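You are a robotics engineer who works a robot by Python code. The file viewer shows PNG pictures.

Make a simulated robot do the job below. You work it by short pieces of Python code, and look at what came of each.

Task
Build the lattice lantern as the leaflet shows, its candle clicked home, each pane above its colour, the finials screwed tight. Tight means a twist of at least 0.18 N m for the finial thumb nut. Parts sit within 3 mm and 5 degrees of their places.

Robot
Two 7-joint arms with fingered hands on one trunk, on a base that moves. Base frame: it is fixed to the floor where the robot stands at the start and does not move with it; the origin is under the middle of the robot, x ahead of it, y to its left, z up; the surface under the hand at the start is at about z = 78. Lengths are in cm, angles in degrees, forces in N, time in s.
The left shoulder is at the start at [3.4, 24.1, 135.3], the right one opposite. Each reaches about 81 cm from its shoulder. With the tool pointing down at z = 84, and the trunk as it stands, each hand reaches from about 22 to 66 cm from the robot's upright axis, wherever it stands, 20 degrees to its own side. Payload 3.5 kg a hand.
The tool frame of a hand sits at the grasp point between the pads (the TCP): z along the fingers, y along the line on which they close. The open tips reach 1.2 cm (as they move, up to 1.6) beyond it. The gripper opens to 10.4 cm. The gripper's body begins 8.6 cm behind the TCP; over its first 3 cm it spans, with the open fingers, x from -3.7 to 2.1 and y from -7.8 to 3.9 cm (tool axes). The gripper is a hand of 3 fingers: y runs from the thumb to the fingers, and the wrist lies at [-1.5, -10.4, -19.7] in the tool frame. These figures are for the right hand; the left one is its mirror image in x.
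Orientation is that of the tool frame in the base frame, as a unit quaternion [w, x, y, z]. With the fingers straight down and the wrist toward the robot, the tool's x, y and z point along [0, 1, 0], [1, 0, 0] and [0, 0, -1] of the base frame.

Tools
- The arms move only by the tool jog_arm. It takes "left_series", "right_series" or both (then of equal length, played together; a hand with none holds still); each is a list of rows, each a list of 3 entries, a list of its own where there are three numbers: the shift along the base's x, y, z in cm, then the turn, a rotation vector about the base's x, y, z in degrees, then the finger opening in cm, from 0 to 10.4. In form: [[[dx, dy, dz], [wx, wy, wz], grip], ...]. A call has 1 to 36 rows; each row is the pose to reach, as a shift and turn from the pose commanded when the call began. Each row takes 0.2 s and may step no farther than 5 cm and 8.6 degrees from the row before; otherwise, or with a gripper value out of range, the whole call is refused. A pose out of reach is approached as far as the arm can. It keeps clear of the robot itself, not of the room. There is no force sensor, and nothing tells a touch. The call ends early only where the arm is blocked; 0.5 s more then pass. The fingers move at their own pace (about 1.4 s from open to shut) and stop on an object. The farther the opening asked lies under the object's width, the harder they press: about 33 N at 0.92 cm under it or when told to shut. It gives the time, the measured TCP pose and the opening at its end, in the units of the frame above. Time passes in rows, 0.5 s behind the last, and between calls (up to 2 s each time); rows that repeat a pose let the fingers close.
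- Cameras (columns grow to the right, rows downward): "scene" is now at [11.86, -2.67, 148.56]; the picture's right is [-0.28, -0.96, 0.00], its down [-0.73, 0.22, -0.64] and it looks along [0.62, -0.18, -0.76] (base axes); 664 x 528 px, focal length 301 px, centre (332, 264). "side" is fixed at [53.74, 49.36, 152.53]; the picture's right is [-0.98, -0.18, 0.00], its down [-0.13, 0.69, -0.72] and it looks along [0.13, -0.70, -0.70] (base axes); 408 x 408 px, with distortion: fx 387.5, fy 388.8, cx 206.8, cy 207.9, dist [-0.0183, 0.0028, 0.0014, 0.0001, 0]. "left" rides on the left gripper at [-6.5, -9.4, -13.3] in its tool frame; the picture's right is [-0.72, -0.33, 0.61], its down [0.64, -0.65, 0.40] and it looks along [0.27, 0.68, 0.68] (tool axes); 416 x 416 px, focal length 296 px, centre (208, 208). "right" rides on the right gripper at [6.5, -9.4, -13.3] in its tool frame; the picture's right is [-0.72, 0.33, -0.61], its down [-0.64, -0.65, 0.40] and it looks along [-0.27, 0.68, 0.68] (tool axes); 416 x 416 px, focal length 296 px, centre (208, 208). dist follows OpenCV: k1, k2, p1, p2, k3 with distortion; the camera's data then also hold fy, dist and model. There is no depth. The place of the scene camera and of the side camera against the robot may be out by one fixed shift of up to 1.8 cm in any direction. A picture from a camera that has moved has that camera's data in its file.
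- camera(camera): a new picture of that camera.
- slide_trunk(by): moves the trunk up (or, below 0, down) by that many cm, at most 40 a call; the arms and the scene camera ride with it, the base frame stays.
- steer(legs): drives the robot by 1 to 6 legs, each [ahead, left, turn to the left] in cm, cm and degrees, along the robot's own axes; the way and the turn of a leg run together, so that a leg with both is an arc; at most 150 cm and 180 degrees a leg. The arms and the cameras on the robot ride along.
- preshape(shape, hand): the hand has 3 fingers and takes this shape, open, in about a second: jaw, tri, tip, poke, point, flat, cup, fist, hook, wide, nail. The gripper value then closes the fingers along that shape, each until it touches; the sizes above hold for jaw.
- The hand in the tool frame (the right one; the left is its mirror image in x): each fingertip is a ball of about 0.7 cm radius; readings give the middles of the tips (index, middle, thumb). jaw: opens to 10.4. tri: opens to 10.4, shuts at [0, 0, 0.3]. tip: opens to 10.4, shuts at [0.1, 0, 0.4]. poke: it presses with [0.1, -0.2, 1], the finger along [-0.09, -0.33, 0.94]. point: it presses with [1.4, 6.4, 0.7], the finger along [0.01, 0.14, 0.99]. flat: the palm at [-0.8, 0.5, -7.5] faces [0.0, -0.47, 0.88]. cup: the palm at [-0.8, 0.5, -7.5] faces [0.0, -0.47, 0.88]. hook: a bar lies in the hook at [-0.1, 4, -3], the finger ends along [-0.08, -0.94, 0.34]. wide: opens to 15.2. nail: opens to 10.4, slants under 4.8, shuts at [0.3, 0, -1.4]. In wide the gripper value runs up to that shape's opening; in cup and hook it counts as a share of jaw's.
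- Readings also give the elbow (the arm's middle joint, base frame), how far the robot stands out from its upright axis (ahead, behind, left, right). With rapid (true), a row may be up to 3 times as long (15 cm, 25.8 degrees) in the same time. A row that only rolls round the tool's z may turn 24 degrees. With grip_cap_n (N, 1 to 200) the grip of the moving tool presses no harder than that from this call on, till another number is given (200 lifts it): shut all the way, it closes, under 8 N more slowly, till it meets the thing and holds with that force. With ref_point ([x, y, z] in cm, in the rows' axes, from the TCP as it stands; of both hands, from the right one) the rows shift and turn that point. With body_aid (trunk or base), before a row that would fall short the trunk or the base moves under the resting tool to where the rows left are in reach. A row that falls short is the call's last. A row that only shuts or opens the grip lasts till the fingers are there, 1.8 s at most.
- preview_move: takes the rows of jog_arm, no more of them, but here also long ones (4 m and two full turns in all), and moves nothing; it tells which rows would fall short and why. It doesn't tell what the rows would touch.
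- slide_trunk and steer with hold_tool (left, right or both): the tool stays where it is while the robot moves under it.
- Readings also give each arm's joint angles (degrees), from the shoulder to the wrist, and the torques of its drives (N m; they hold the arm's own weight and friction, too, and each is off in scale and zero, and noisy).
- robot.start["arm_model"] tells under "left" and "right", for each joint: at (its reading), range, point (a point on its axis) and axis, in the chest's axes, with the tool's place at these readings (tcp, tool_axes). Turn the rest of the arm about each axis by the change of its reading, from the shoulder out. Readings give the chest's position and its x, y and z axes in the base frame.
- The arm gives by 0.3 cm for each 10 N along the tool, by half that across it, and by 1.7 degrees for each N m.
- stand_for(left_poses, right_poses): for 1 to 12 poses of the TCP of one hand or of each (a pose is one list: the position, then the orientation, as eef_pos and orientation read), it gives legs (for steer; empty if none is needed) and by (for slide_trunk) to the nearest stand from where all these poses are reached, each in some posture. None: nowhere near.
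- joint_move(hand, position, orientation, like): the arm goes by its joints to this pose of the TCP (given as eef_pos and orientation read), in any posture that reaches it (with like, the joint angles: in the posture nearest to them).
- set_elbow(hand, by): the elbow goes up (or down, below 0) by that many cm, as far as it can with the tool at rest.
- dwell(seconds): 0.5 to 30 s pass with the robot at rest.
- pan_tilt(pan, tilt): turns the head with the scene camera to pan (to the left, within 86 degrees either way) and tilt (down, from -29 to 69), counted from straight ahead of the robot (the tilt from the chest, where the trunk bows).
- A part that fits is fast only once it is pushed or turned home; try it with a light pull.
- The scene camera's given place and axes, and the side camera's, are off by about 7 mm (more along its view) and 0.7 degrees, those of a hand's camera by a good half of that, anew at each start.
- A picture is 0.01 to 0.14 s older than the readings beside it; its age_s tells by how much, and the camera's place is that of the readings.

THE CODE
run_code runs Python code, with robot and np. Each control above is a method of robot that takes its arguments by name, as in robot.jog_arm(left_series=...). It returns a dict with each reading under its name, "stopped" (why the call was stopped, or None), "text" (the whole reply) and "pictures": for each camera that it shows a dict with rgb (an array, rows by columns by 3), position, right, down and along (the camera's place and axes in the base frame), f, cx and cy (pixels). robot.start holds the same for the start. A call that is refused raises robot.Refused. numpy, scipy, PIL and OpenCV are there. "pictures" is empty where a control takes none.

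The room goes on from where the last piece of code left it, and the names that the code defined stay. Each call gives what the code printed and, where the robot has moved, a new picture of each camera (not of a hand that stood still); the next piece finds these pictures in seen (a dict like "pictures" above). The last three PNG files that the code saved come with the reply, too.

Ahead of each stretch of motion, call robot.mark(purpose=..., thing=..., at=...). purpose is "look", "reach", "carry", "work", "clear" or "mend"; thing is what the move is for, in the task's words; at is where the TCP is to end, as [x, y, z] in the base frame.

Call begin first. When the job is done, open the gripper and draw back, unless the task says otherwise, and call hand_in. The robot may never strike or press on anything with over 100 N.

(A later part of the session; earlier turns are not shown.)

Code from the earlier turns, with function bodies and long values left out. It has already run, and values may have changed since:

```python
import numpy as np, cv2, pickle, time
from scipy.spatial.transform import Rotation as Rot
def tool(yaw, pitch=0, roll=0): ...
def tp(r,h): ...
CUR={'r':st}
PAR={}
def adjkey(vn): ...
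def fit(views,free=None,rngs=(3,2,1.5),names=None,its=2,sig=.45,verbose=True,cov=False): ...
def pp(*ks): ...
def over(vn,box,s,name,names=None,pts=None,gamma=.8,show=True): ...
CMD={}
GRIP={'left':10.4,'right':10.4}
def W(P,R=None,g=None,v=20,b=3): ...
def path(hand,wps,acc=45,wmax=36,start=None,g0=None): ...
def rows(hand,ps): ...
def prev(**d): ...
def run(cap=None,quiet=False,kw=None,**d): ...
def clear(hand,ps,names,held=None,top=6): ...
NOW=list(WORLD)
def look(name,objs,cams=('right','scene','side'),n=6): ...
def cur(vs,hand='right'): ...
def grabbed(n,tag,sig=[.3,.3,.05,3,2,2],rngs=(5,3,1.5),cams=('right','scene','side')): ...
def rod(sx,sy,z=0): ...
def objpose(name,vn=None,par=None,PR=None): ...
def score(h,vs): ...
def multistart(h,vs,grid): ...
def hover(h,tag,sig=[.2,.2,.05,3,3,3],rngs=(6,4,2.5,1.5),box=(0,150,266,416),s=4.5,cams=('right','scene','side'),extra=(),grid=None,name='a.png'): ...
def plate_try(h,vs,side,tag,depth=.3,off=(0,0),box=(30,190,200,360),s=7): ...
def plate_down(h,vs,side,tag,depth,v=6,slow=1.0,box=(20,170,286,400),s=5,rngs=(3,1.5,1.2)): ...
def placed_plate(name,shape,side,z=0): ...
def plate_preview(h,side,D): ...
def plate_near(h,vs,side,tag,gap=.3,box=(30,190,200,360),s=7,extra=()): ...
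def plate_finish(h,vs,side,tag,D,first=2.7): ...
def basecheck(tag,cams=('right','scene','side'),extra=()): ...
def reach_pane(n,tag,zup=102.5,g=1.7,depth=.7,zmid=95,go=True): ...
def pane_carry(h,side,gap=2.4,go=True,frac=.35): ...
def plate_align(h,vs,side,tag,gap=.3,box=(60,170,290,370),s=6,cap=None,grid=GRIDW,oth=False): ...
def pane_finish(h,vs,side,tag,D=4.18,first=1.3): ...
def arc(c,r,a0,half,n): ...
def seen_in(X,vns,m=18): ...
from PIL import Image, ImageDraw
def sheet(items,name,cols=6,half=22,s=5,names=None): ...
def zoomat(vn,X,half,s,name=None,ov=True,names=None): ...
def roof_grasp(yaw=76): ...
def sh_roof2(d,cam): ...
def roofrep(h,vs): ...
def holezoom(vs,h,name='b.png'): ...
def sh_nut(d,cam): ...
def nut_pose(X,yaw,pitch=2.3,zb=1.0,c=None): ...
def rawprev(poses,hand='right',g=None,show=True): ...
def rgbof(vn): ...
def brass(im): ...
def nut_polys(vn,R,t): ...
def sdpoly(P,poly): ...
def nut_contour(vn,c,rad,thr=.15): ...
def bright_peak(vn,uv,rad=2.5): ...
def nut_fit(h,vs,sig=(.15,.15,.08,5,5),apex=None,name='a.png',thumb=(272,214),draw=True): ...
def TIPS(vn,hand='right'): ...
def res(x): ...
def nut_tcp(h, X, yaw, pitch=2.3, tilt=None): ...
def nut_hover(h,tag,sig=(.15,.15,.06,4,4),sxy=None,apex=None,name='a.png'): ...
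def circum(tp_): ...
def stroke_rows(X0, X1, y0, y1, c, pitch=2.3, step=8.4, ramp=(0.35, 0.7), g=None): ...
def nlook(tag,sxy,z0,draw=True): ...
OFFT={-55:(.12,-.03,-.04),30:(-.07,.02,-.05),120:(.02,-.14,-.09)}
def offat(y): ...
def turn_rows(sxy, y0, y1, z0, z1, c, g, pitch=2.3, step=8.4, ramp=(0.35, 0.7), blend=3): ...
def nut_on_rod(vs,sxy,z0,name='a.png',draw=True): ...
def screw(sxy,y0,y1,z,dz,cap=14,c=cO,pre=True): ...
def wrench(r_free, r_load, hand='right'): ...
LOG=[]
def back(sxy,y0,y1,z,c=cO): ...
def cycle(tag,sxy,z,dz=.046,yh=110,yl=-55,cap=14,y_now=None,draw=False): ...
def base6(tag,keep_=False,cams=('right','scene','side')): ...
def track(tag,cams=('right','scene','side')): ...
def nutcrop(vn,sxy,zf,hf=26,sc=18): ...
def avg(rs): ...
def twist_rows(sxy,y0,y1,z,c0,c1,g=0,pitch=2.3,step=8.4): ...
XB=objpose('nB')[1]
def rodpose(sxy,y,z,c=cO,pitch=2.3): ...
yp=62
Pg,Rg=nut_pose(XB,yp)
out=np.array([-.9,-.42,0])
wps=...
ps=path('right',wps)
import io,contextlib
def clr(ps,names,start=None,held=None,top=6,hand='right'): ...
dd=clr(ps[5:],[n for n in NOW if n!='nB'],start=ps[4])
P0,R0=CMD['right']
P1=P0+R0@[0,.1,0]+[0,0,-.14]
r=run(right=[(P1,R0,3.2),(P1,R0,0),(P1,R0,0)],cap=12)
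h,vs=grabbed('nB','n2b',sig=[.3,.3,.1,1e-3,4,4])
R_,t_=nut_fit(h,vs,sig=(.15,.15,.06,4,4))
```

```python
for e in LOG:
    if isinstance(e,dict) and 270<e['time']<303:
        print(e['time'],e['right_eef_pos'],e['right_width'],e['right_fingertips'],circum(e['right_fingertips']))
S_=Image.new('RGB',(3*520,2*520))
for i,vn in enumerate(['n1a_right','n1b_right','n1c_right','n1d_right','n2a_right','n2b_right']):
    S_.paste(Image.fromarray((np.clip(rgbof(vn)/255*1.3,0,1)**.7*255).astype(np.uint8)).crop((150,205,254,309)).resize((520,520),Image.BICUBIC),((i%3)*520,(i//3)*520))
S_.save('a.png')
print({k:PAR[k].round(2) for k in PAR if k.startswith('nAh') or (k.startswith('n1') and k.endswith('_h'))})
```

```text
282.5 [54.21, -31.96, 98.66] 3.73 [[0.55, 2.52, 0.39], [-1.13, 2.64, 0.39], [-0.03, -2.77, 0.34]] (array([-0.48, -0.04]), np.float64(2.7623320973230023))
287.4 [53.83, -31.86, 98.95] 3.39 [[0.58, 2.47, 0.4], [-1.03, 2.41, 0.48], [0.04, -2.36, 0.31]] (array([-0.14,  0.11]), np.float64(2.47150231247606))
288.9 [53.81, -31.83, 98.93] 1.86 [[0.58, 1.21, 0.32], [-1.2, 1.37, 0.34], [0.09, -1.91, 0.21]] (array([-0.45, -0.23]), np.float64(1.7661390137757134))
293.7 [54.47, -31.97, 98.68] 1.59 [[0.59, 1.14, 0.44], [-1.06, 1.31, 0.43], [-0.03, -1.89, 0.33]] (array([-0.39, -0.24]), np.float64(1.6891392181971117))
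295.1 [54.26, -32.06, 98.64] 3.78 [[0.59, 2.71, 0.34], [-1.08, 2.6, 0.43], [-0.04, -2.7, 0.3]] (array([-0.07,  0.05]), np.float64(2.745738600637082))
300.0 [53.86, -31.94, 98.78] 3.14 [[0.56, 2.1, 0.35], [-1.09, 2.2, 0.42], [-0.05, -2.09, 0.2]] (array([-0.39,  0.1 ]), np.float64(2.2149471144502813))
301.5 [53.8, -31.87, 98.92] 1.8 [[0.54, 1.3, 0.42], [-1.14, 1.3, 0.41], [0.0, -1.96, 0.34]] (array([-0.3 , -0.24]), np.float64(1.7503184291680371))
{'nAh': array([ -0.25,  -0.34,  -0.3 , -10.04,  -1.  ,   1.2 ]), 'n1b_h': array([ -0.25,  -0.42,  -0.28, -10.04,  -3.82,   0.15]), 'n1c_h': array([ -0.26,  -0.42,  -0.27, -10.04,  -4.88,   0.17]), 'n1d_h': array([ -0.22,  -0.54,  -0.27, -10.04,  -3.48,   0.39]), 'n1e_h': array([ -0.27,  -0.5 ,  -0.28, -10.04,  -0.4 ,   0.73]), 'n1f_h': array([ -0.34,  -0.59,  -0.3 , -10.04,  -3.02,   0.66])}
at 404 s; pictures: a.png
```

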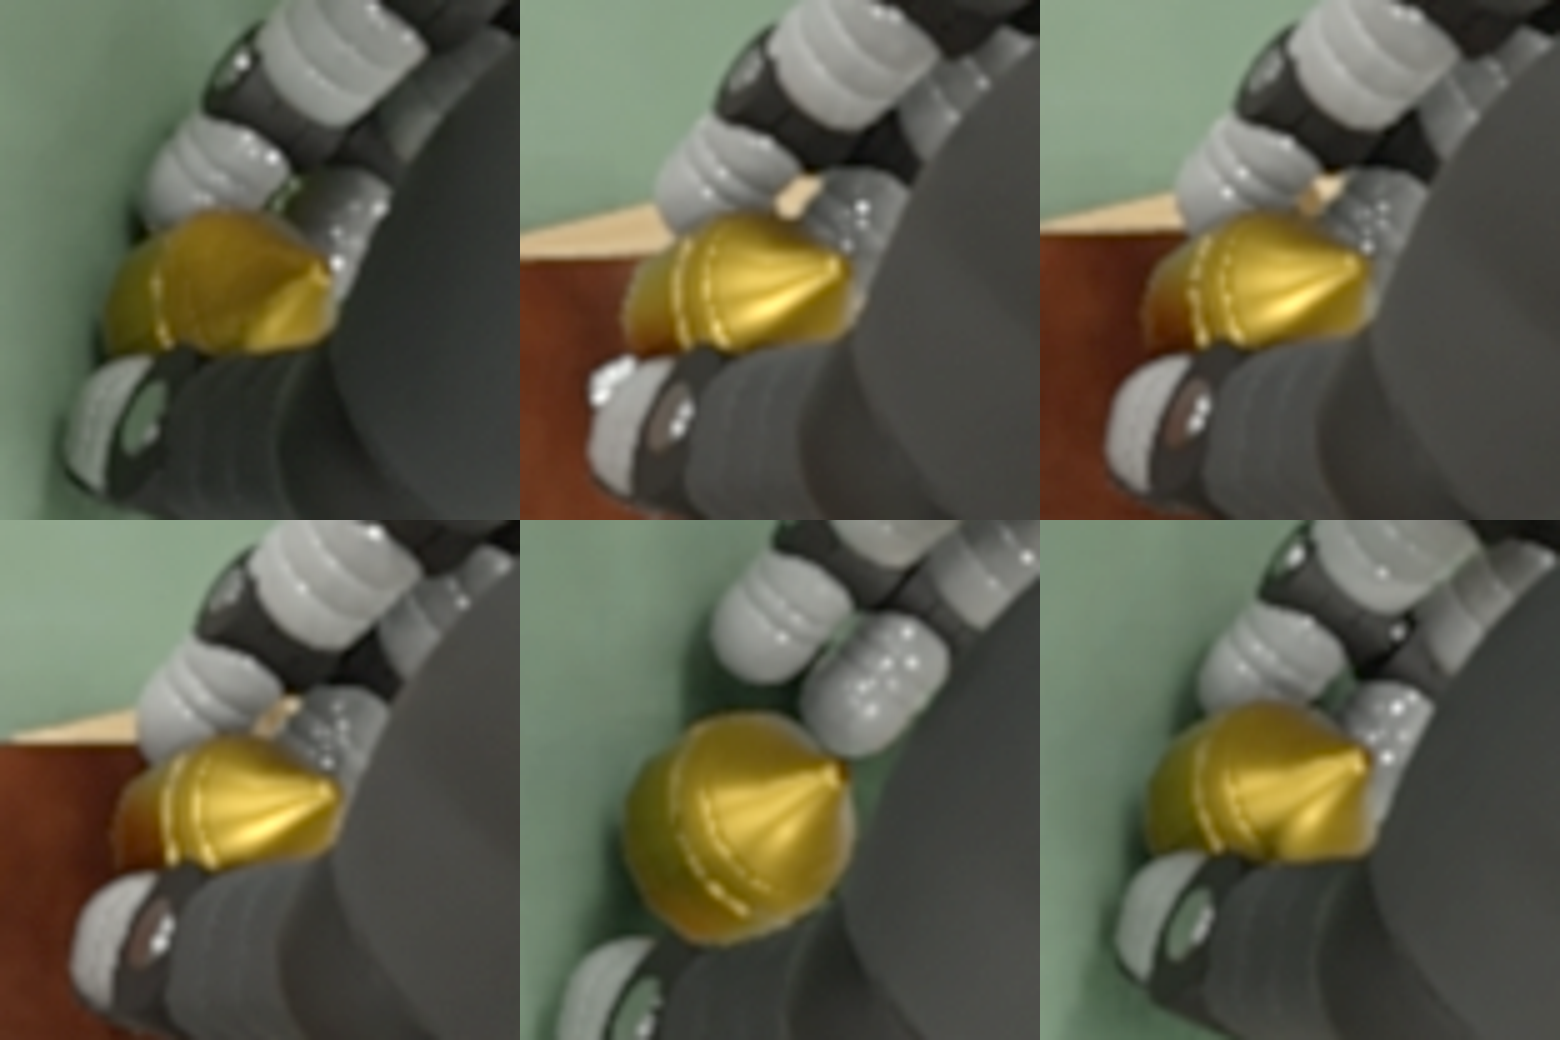

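```python
SXY=(-1,-1); P0,R0=CMD['right']
Ph,Rh=nut_tcp(h,rod(*SXY,17.09+.8),112)
wps=[W(P0+[0,0,2],R0,0,v=8,b=1),W(np.r_[P0[:2],P0[2]+9]+out*1.2,tool(75,2.3),0,v=22,b=3),W(np.r_[P0[:2],Ph[2]+2.5]+out*.8,tool(97,2.3),0,v=22,b=2.5),W(Ph+[0,0,1.8],Rh,0,v=16,b=1.2),W(Ph,Rh,0,v=6)]
ps=path('right',wps); print(len(ps)); dd=clr(ps[2:],NOW,start=ps[1],held=h); t=prev(right=ps)
if min(v[0] for k,v in dd.items() if k!='table')>.55:
    robot.mark(purpose='carry',thing='finial',at=Ph.round(1).tolist())
    r=run(right=ps); print(circum(r['right_fingertips']))
    h,vs=nut_hover(h,'n2c',sxy=SXY)
```

```text
11
clear: [('base', (1.04, 'thumb', 9)), ('base*', (1.61, 'held', 9)), ('RF', (2.08, 'thumb', 9)), ('RF*', (2.4, 'held', 9)), ('Q_FR', (2.87, 'thumb', 9)), ('PF', (3.13, 'fing', 9))]
11 rows: every row is in reach
right fingertips at the last pose, as now bent (base frame): [[48.7, -42.0, 99.9], [50.5, -41.5, 99.9], [50.5, -45.0, 99.9]]
t=406.2 stopped=None 
 right P=[ 49.96 -43.43 100.19] yaw=111.79 zaxis=[-0.016, 0.04, -0.999] w=1.83 tips=[[0.54, 1.63, 0.29], [-1.13, 1.46, 0.37], [0.04, -1.78, 0.37]]
  q=[-52.1, 104.9, 22.0, 58.1, 146.0, -93.7, -137.1] tau=[7.54, 7.88, 4.06, -1.06, 0.2, -0.47, -0.11] elbow=[32.11, -42.18, 129.73]
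 robot=[11.0, 8.26, 8.3] chest=[13.98, 8.79, 127.37]
  err right [ 0.01 -0.11 -0.1 ] [ 0.14  0.05 -0.21]
(array([-0.14, -0.01]), np.float64(1.776316135417058))
fine right [ 49.95 -43.66 100.16] -cmd [-0.   -0.34 -0.13] [-0.01  0.07 -0.22]
{'n2c_right': (201, 0.37), 'n2c_scene': (669, 0.23), 'n2c_side': (702, 0.22)}
adj_right_406.20 [-0.043, 0.071, -0.017, 0.002, -0.012, 0.042] +- [0.02, 0.02, 0.03, 0.06, 0.06, 0.06]
true-cmd [-0.04 -0.27 -0.14]
n2c_h [ -0.05  -0.21  -0.2  -61.97  -2.37  -1.61] +- [0.05 0.03 0.06 0.62 0.88] n [70, 0, 0] apex res [ 1.9 -0.2]
foot - rod tip [ 0.01 -0.33  0.69] tilt [-1.9 -1.8]
at 406 s; pictures: scene, right, side, a.png
```

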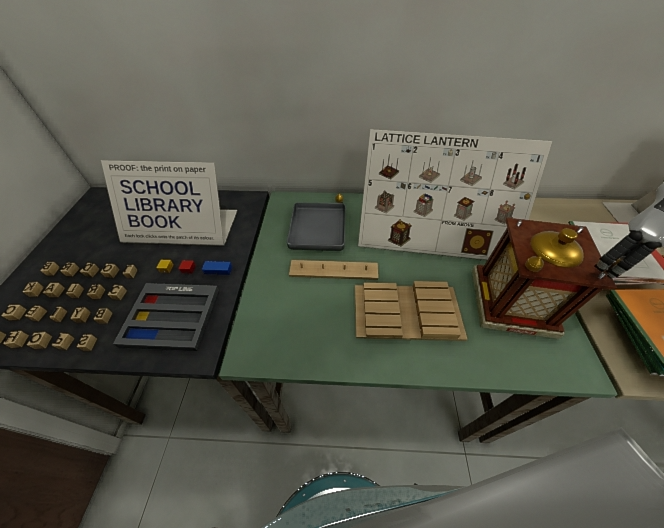

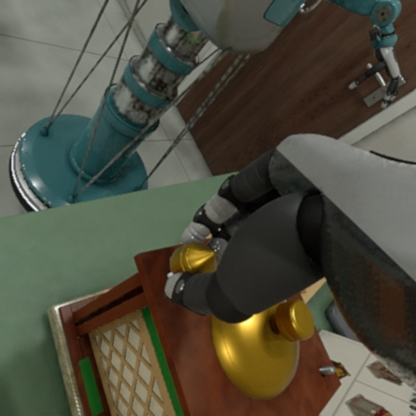

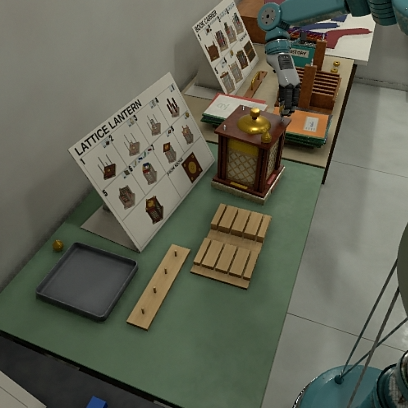

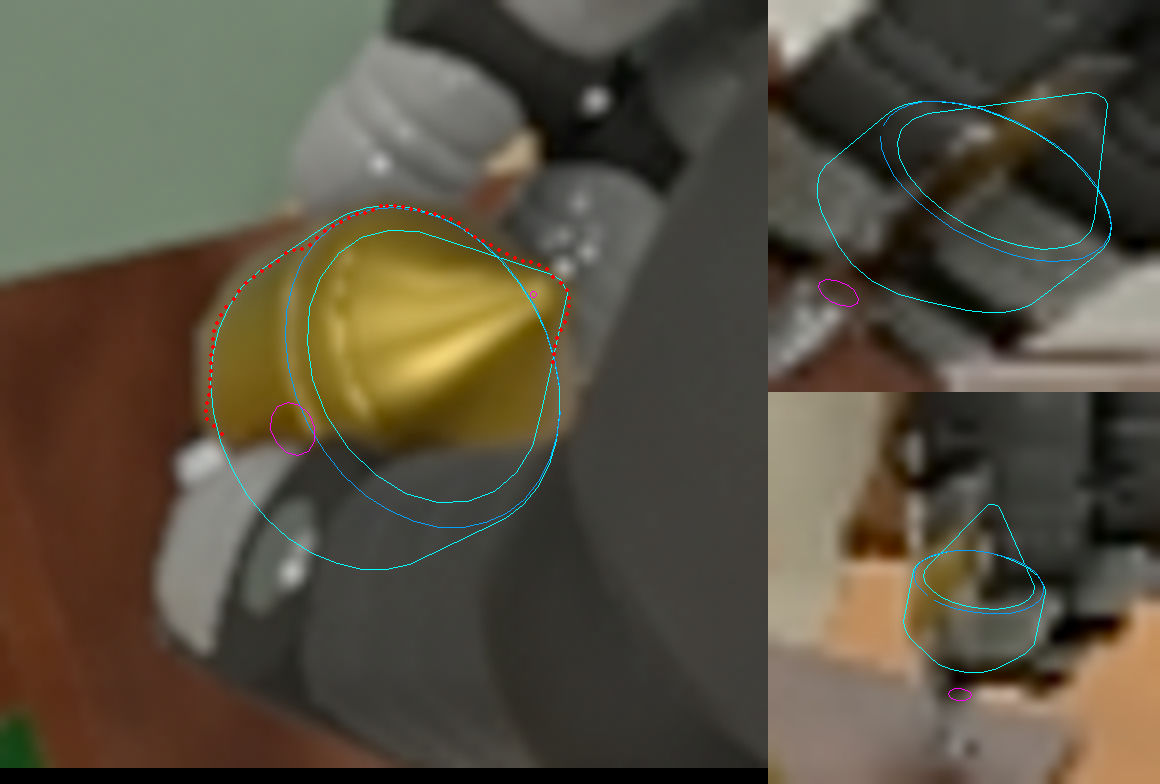

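```python
P0,R0=CMD['right']; e=objpose(h,vs[0])[1]-rod(*SXY,17.09); P1=P0-e+[0,0,.12]
r=run(right=[((P0+P1)/2+[0,.08,0],R0,0),(P1,R0,0)]); print(circum(r['right_fingertips']))
h,vs=nut_hover(h,'n2d',sxy=SXY)
Pt,Rt=cur(vs); print('rod tip in tool',Rt.T@(rod(*SXY,17.09)-Pt))
```

```text
t=407.0 stopped=None 
 right P=[ 49.92 -43.08  99.66] yaw=111.79 zaxis=[-0.017, 0.035, -0.999] w=1.83 tips=[[0.54, 1.63, 0.29], [-1.13, 1.46, 0.37], [0.04, -1.78, 0.37]]
  q=[-52.5, 104.8, 22.1, 59.3, 146.1, -92.5, -136.7] tau=[6.83, 8.53, 4.22, -1.38, 0.36, -0.43, -0.18] elbow=[32.1, -41.89, 129.63]
 robot=[11.0, 8.26, 8.3] chest=[13.97, 8.78, 127.37]
  err right [-0.02 -0.09 -0.06] [-0.11  0.12 -0.21]
(array([-0.14, -0.01]), np.float64(1.776316135417058))
fine right [ 49.91 -43.23  99.59] -cmd [-0.03 -0.25 -0.12] [-0.06  0.15 -0.24]
{'n2d_right': (195, 0.39), 'n2d_scene': (661, 0.23), 'n2d_side': (699, 0.22)}
adj_right_407.00 [-0.015, 0.093, 0.057, 0.066, -0.062, 0.015] +- [0.02, 0.02, 0.03, 0.07, 0.07, 0.07]
true-cmd [-0.04 -0.15 -0.06]
n2d_h [ -0.09  -0.18  -0.16 -61.97  -2.66  -1.73] +- [0.05 0.03 0.07 0.66 0.88] n [71, 0, 0] apex res [ 1.9 -0.4]
foot - rod tip [-0.01  0.06  0.24] tilt [-2.2 -1.7]
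rod tip in tool [-0.21 -0.19  1.44]
at 407 s; pictures: scene, right, side, a.png
```

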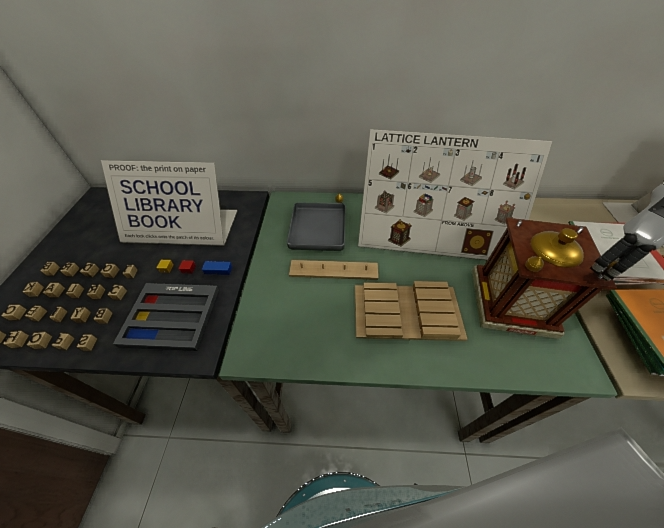

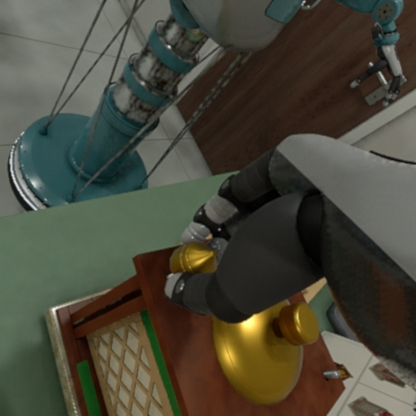

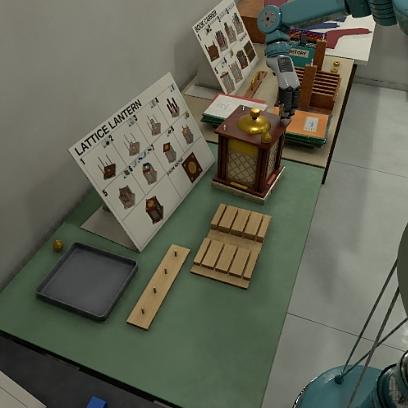

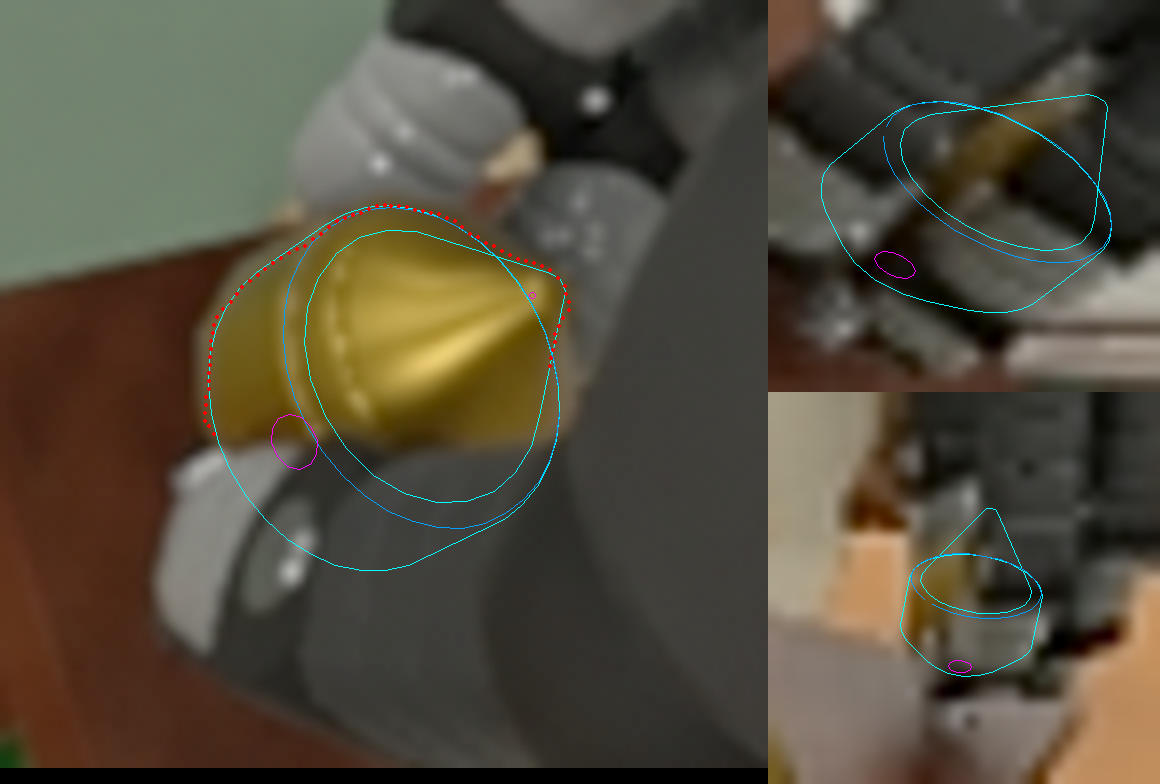

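```python
P0,R0=CMD['right']; rfree=CUR['r']; P1=P0+R0@[0,-.09,0]
r=run(right=[(P1+[0,0,-.15],R0,0),(P1+[0,0,-.45],R0,0),(P1+[0,0,-.76],R0,0)]); print(circum(r['right_fingertips']), wrench(rfree,r)[0].round(2))
PAR[h][[0,1,2]]=[0,-.2,-.25]
h,vs=nut_hover(h,'n2e',sxy=SXY,sig=(.08,.08,.06,4,4))
Pt,Rt=cur(vs); print('rod tip in tool',Rt.T@(rod(*SXY,17.09)-Pt))
```

```text
t=408.0 stopped=None 
 right P=[ 50.08 -43.16  98.92] yaw=111.79 zaxis=[-0.017, 0.035, -0.999] w=1.83 tips=[[0.54, 1.63, 0.29], [-1.13, 1.46, 0.37], [0.04, -1.78, 0.37]]
  q=[-55.4, 105.8, 22.6, 58.0, 147.7, -91.7, -138.2] tau=[7.68, 7.2, 4.24, -0.97, 0.37, -0.58, -0.16] elbow=[32.53, -42.07, 129.58]
 robot=[11.0, 8.26, 8.3] chest=[13.97, 8.77, 127.37]
  err right [ 0.11 -0.09 -0.03] [-0.11  0.12 -0.21]
(array([-0.14, -0.01]), np.float64(1.776316135417058)) [-0.78  0.29  0.21  0.02 -0.04 -0.02]
fine right [ 50.22 -43.22  98.96] -cmd [ 0.25 -0.15  0.01] [ 0.04  0.04 -0.27]
{'n2e_right': (199, 0.32), 'n2e_scene': (663, 0.23), 'n2e_side': (691, 0.21)}
adj_right_408.00 [-0.156, -0.053, -0.078, -0.034, 0.024, 0.027] +- [0.01, 0.02, 0.03, 0.06, 0.06, 0.07]
true-cmd [ 0.09 -0.2  -0.07]
n2e_h [ -0.05  -0.19  -0.22 -61.97  -2.53  -1.75] +- [0.04 0.02 0.06 0.7  0.82] n [71, 0, 0] apex res [ 1.9 -0.6]
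foot - rod tip [ 0.15 -0.02 -0.59] tilt [-2.1 -1.8]
rod tip in tool [-0.11  0.03  0.68]
at 408 s; pictures: scene, right, side, a.png
```

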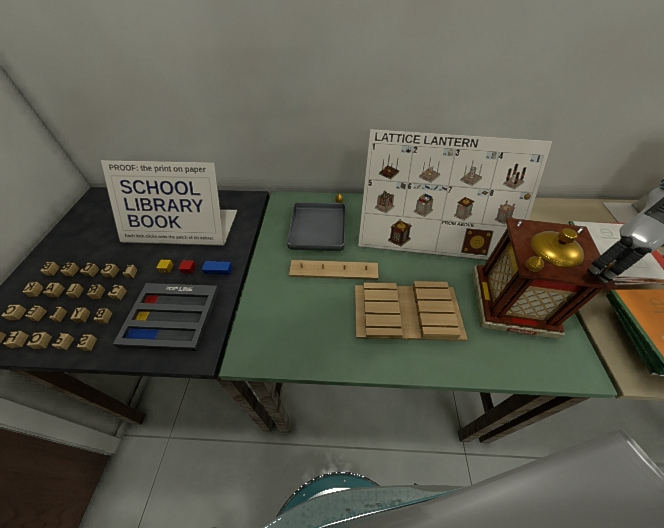

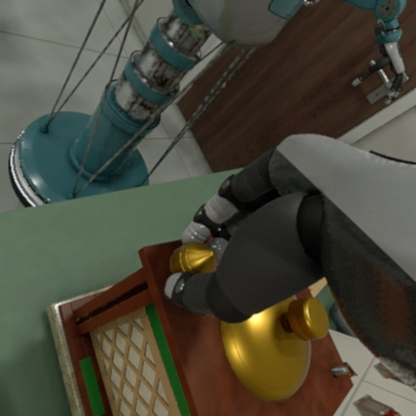

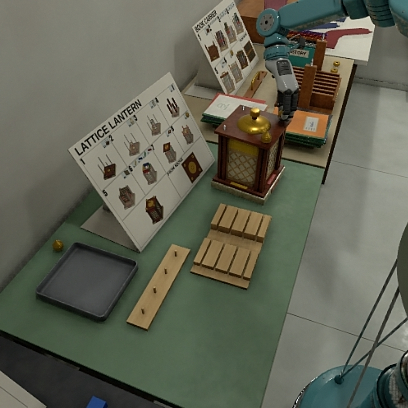

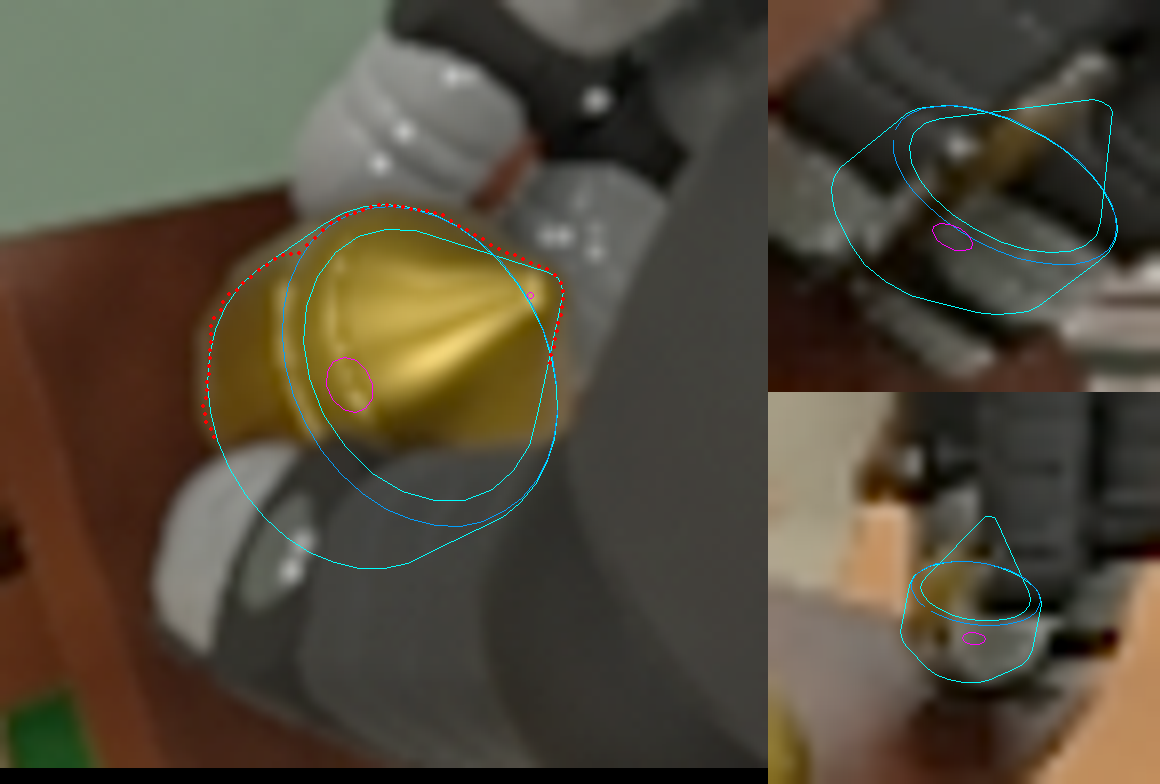

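```python
OFFT_FL=dict(OFFT); OFFT.clear(); OFFT.update({-55:(.06,-.08,-.08),30:(-.05,-.03,-.05),110:(.04,-.19,-.08)})
c1=np.array([-.22,-.06,.27]); z=16.50
ps=turn_rows(SXY,112,-55,z,z-.12,c1,0,blend=3); print(len(ps),ps[0][0]-CMD['right'][0]); t=prev(right=ps); dd=clr(ps,[n for n in NOW],top=4)
robot.mark(purpose='work',thing='finial',at=ps[-1][0].round(1).tolist())
r=run(right=ps,cap=14); print(circum(r['right_fingertips']))
h,vs=nut_hover(h,'n2f',sxy=SXY,sig=(.12,.12,.08,4,4))
print(nut_on_rod(vs,SXY,16.4,name='b.png'))
```

```text
22 [-0.03  0.02  0.  ]
22 rows: every row is in reach
right fingertips at the last pose, as now bent (base frame): [[51.7, -44.1, 98.5], [50.2, -44.9, 98.4], [49.2, -41.6, 98.4]]
clear: [('base', (-0.3, 'thumb', 3)), ('RF', (0.64, 'thumb', 20)), ('Q_FR', (1.42, 'thumb', 22)), ('PF', (1.66, 'thumb', 22))]
t=412.8 stopped=None 
 right P=[ 50.28 -43.07  98.9 ] yaw=-55.20 zaxis=[0.03, -0.037, -0.999] w=1.68 tips=[[0.59, 1.42, 0.42], [-1.18, 1.23, 0.44], [0.04, -1.78, 0.37]]
  q=[-33.2, 57.5, 37.5, 124.9, 28.2, -88.9, 72.7] tau=[1.83, 9.17, 5.45, 2.67, -0.69, 0.63, -0.13] elbow=[15.75, -41.9, 114.11]
 robot=[11.0, 8.26, 8.3] chest=[13.73, 8.72, 127.41]
  err right [-0.01 -0.05  0.06] [-0.21 -0.43 -0.19]
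(array([-0.14, -0.1 ]), np.float64(1.6883502552106926))
fine right [ 50.28 -43.07  98.9 ] -cmd [-0.01 -0.05  0.06] [-0.17 -0.39 -0.23]
{'n2f_right': (144, 0.42), 'n2f_scene': (655, 0.23), 'n2f_side': (691, 0.21)}
adj_right_412.80 [0.038, 0.034, -0.053, -0.019, 0.012, 0.052] +- [0.01, 0.02, 0.02, 0.08, 0.06, 0.08]
true-cmd [ 0.03 -0.02  0.01]
n2f_h [  0.02  -0.24  -0.3  -61.97  -4.35  -1.55] +- [0.07 0.04 0.08 0.71 0.9 ] n [59, 4, 8] apex res [-0.6 -1. ]
foot - rod tip [-0.05 -0.04 -0.7 ] tilt [2.9 1.5]
foot over roof 0.388 [63, 7, 17]
16.358071475189192
at 413 s; pictures: scene, right, side, a.png, b.png
```

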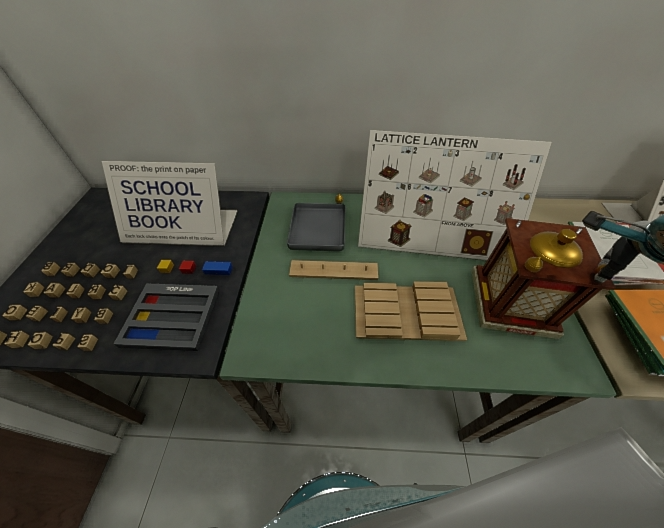

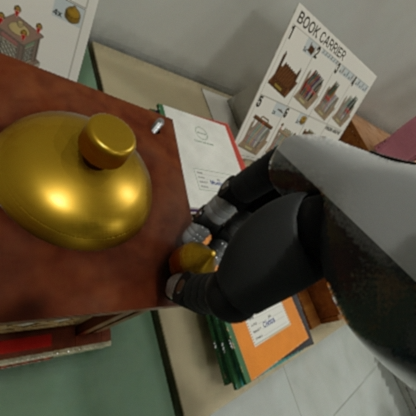

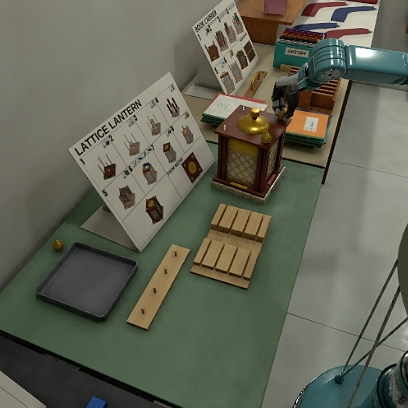

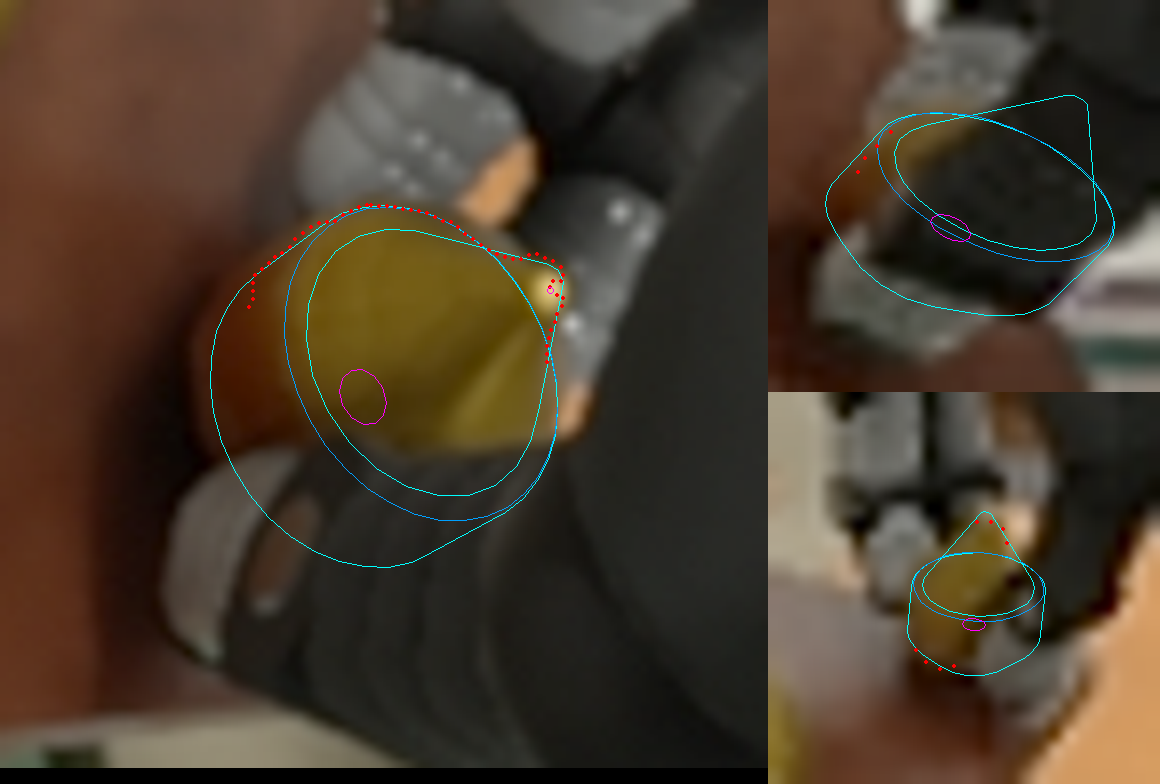

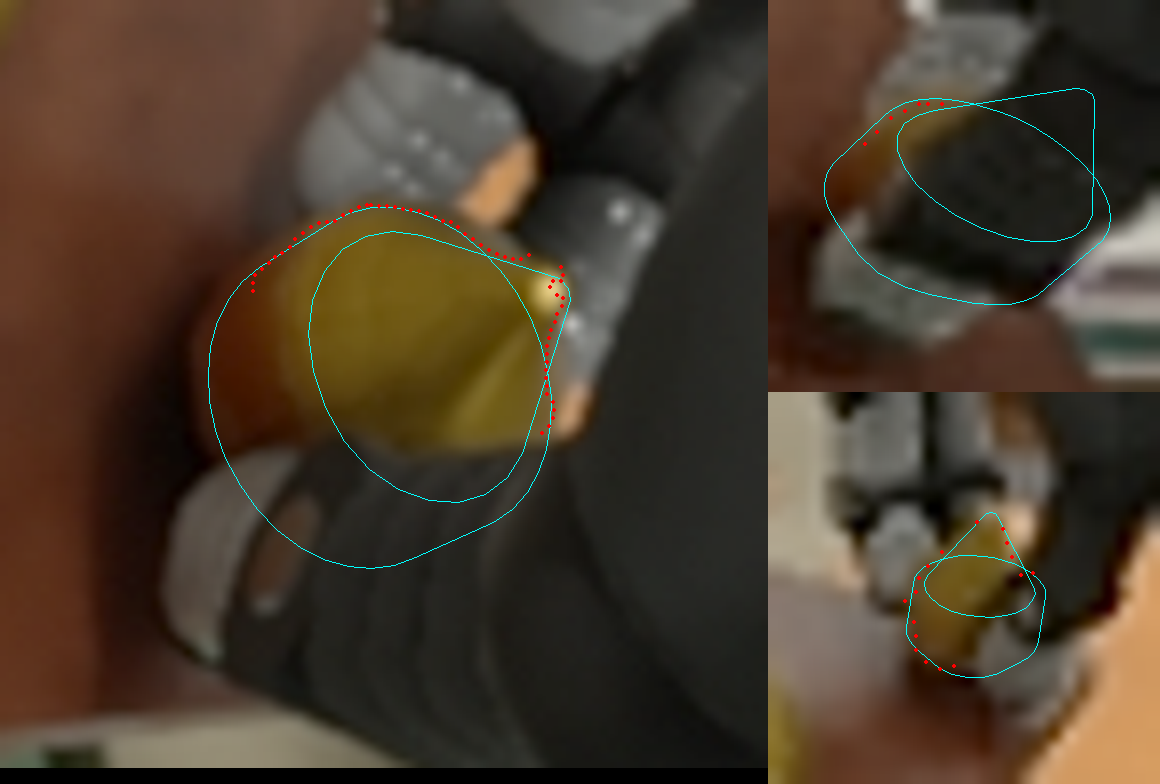

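```python
z=16.38
back(SXY,-55,110,z)
vs,zf=nlook('n2g',SXY,z)
Pt,Rt=cur(vs); print('rod in tool',Rt.T@(rod(*SXY,zf+1)-Pt), CUR['r']['right_joint angles'])
```

```text
wrench before opening [ 2.11 -0.07 -0.96  0.01 -0.    0.08] +-0.08
fine right [ 49.94 -43.16  98.86] -cmd [ 0.18 -0.24 -0.05] [ 0.   -0.07 -0.12]
true-cmd [ 0.1  -0.08 -0.09]
foot over roof 0.458 [83, 2, 15]
rod in tool [-0.21 -0.28  0.27] [-51.6, 105.8, 17.2, 59.7, 149.8, -89.6, -137.5]
at 419 s; pictures: scene, right, side, a.png
```

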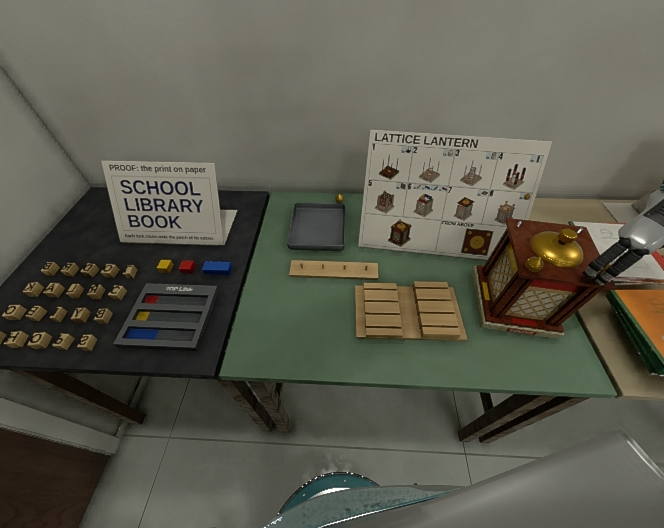

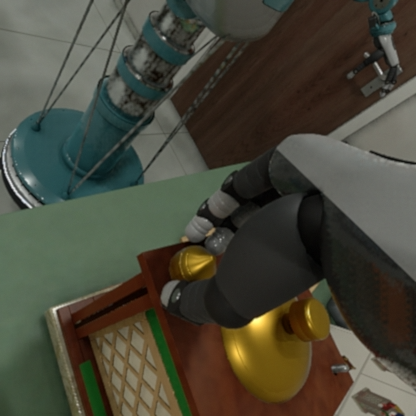

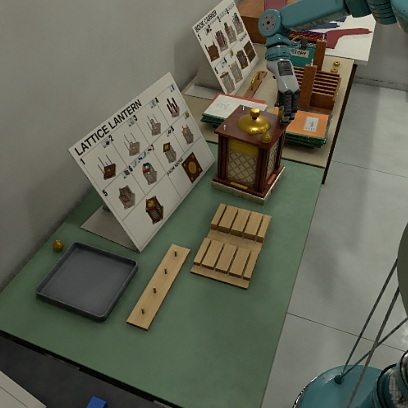

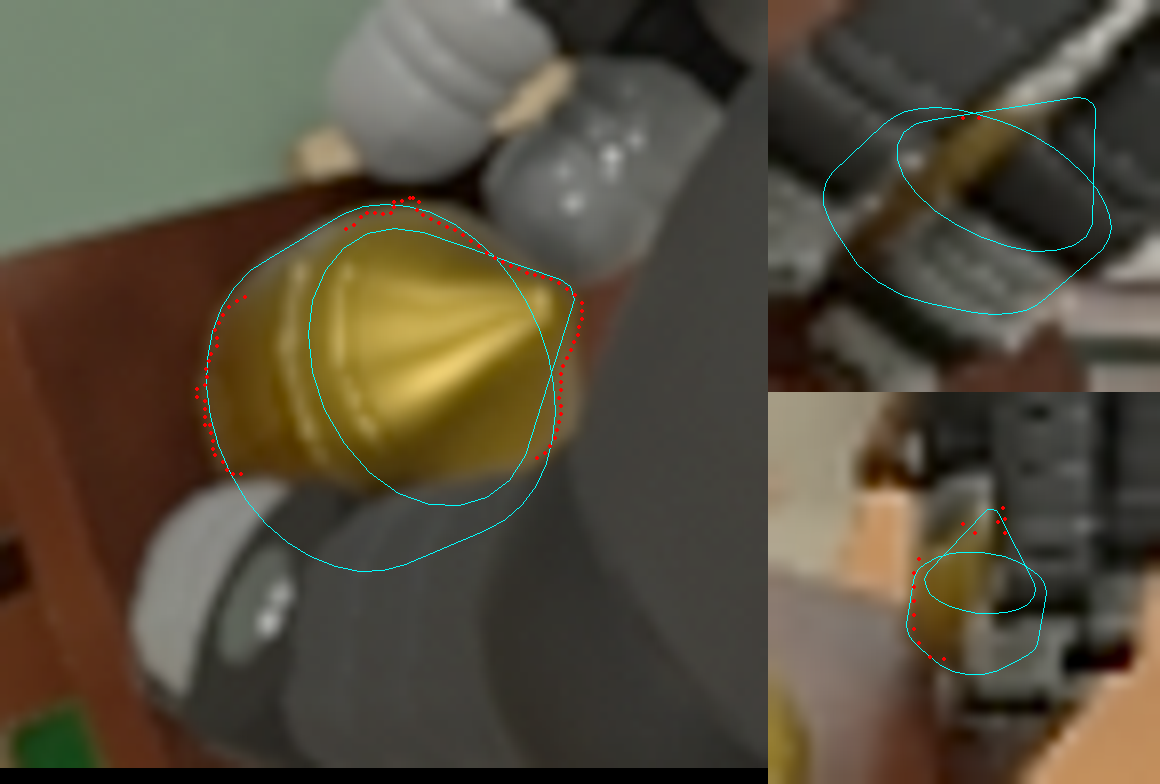

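```python
OFFT[110]=(.07,-.12,-.08); OFFT[-55]=(.03,-.03,-.01)
cS=np.array([-.21,-.20,.33])
def stroke(sxy,y0,y1,z,cap=14,close=True,c=None,ramp=(.35,.7)):
    c=cS if c is None else c; P0,R0=CMD['right']; dz=.1*abs(y1-y0)/360
    ps=([(P0,R0,0),(P0,R0,0)] if close else [])+turn_rows(sxy,y0,y1,z,z-dz,c,0,blend=4,ramp=ramp)
    r=run(right=ps,cap=cap,quiet=True); P,R=tp(r,'right'); Pc,Rc=CMD['right']
    print('  t',r['time'],'centre',circum(r['right_fingertips'])[0],r['right_fingertips'],'lag',(Rc.T@(P-Pc)).round(2),'%.2f'%np.degrees(Rot.from_matrix(R@Rc.T).as_rotvec())[2],r['stopped'])
    return r,z-dz
def swing(sxy,y0,y1,z,c=None):
    c=cS if c is None else c; P0,R0=CMD['right']
    ps=[(P0,R0,3.8)]+turn_rows(sxy,y0,y1,z,z,c,3.8); ps[-1]=(ps[-1][0],ps[-1][1],3.3)
    t=robot.preview_move(right_series=rows('right',ps))['text']; assert 'every row' in t,t
    return run(right=ps,quiet=True)
def meas(tag,sxy,z,draw=False):
    vs,d=track(tag); zf=nut_on_rod(vs,sxy,z,draw=draw); return vs,zf,d
z=16.40; HB=[]
for i in range(3):
    if i: swing(SXY,-55,110,z)
    r,z=stroke(SXY,110,-55,z); vs,zf,d=meas('n2h%d'%i,SXY,z,draw=i==2); HB.append(zf-15.97)
    if r['stopped'] or np.abs(d[:2]).max()>.2 or abs(circum(r['right_fingertips'])[0][0]+.25)>.35: break
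print(z,HB)
```

```text
t 425.7 centre [-0.27 -0.37] [[0.73, 1.05, 0.33], [-1.1, 1.16, 0.37], [0.09, -2.07, 0.23]] lag [ 0.06  0.05 -0.07] -0.30 None
fine right [ 50.36 -43.29  98.88] -cmd [-0.03 -0.1   0.07] [-0.13 -0.5  -0.28]
  lantern [ 57.39 -39.43 -17.97] shift [-0.03 -0.01 -0.35] true-cmd [ 0.19 -0.05  0.03]
foot over roof 0.439 [59, 0, 17]
  t 437.4 centre [-0.39 -0.31] [[0.66, 1.07, 0.34], [-1.07, 1.28, 0.41], [0.16, -1.96, 0.29]] lag [ 0.07  0.06 -0.14] -0.08 None
fine right [ 50.57 -43.18  98.95] -cmd [ 0.23 -0.03  0.19] [-0.16 -0.74 -0.13]
  lantern [ 57.39 -39.43 -17.97] shift [ 0.02 -0.02  0.  ] true-cmd [0.2  0.02 0.06]
foot over roof 0.379 [55, 0, 15]
  t 449.9 centre [-0.35 -0.3 ] [[0.61, 1.09, 0.32], [-0.99, 1.26, 0.35], [0.06, -1.93, 0.26]] lag [ 0.19  0.2  -0.01] -0.07 None
fine right [ 50.59 -43.08  98.72] -cmd [0.24 0.07 0.  ] [ 0.15 -1.02 -0.02]
  lantern [ 57.39 -39.43 -17.97] shift [ 0.04 -0.03 -0.  ] true-cmd [0.22 0.08 0.  ]
foot over roof 0.198 [57, 0, 12]
16.262499999999996 [np.float64(0.43947974247957866), np.float64(0.3785893205019075), np.float64(0.19842201894954847)]
at 450 s; pictures: scene, right, side, a.png
```

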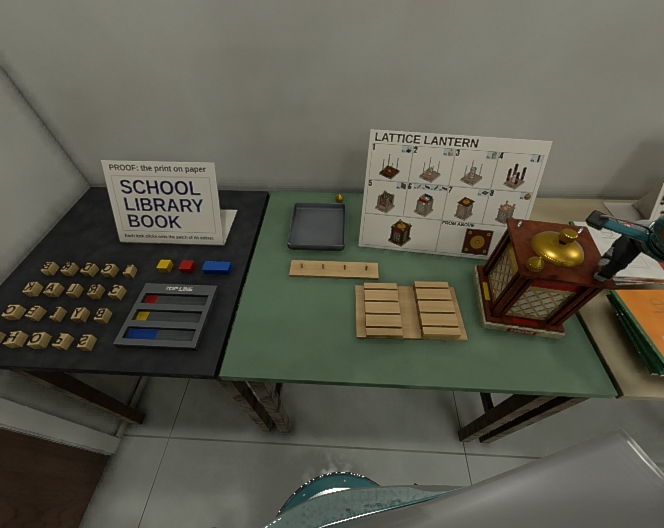

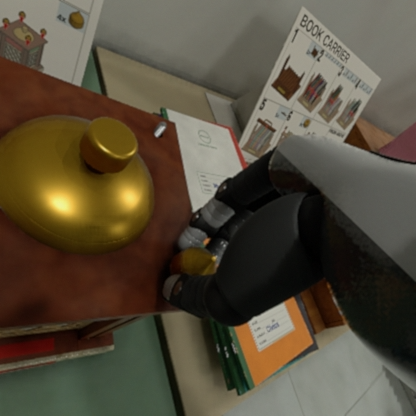

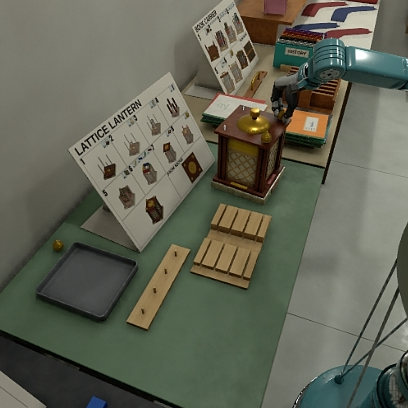

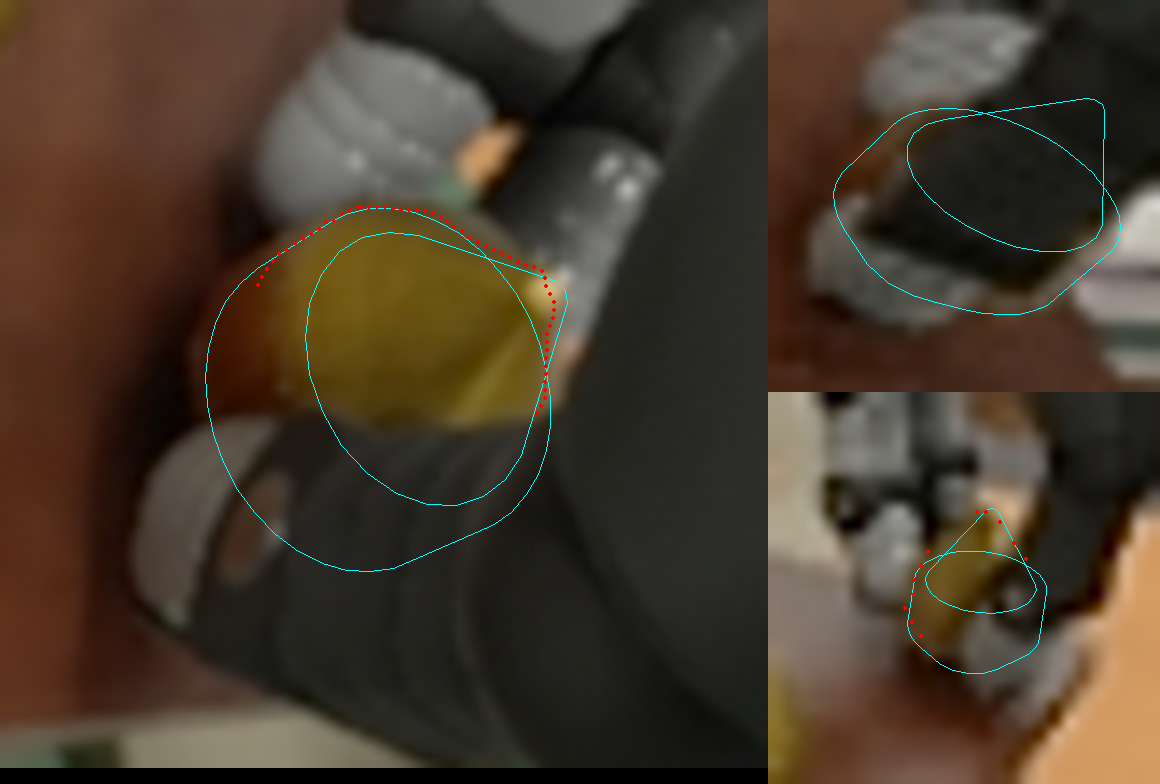

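```python
OFFT[-55]=(.0,-.03,-.01)
for i in range(2):
    swing(SXY,-55,110,z); vs,zf,d=meas('n2i%d'%i,SXY,z,draw=i==1); HB.append(zf-15.97)
    if zf-15.97<.2 or np.abs(d[:2]).max()>.2 or i==1: break
    r,z=stroke(SXY,110,-55,z)
    if r['stopped'] or abs(circum(r['right_fingertips'])[0][0]+.25)>.35 or r['right_fingertips'][2][0]<-.2: break
print(z,np.round(HB,2))
```

```text
fine right [ 49.82 -43.1   98.66] -cmd [ 0.06 -0.17 -0.13] [ 0.06 -0.06 -0.1 ]
  lantern [ 57.39 -39.43 -17.97] shift [0.05 0.   0.18] true-cmd [-0.09 -0.12 -0.13]
foot over roof 0.271 [89, 3, 11]
  t 462.9 centre [-0.44 -0.28] [[0.68, 1.0, 0.37], [-1.13, 1.28, 0.41], [0.09, -1.9, 0.32]] lag [0.24 0.21 0.07] 0.18 None
fine right [ 49.85 -43.1   98.85] -cmd [ 0.09 -0.17  0.11] [0.19 0.01 0.06]
  lantern [ 57.39 -39.43 -17.97] shift [0.04 0.02 0.14] true-cmd [-0.07 -0.24 -0.05]
foot over roof 0.289 [86, 3, 12]
16.21666666666666 [0.44 0.38 0.2  0.27 0.29]
at 469 s; pictures: scene, right, side, a.png
```

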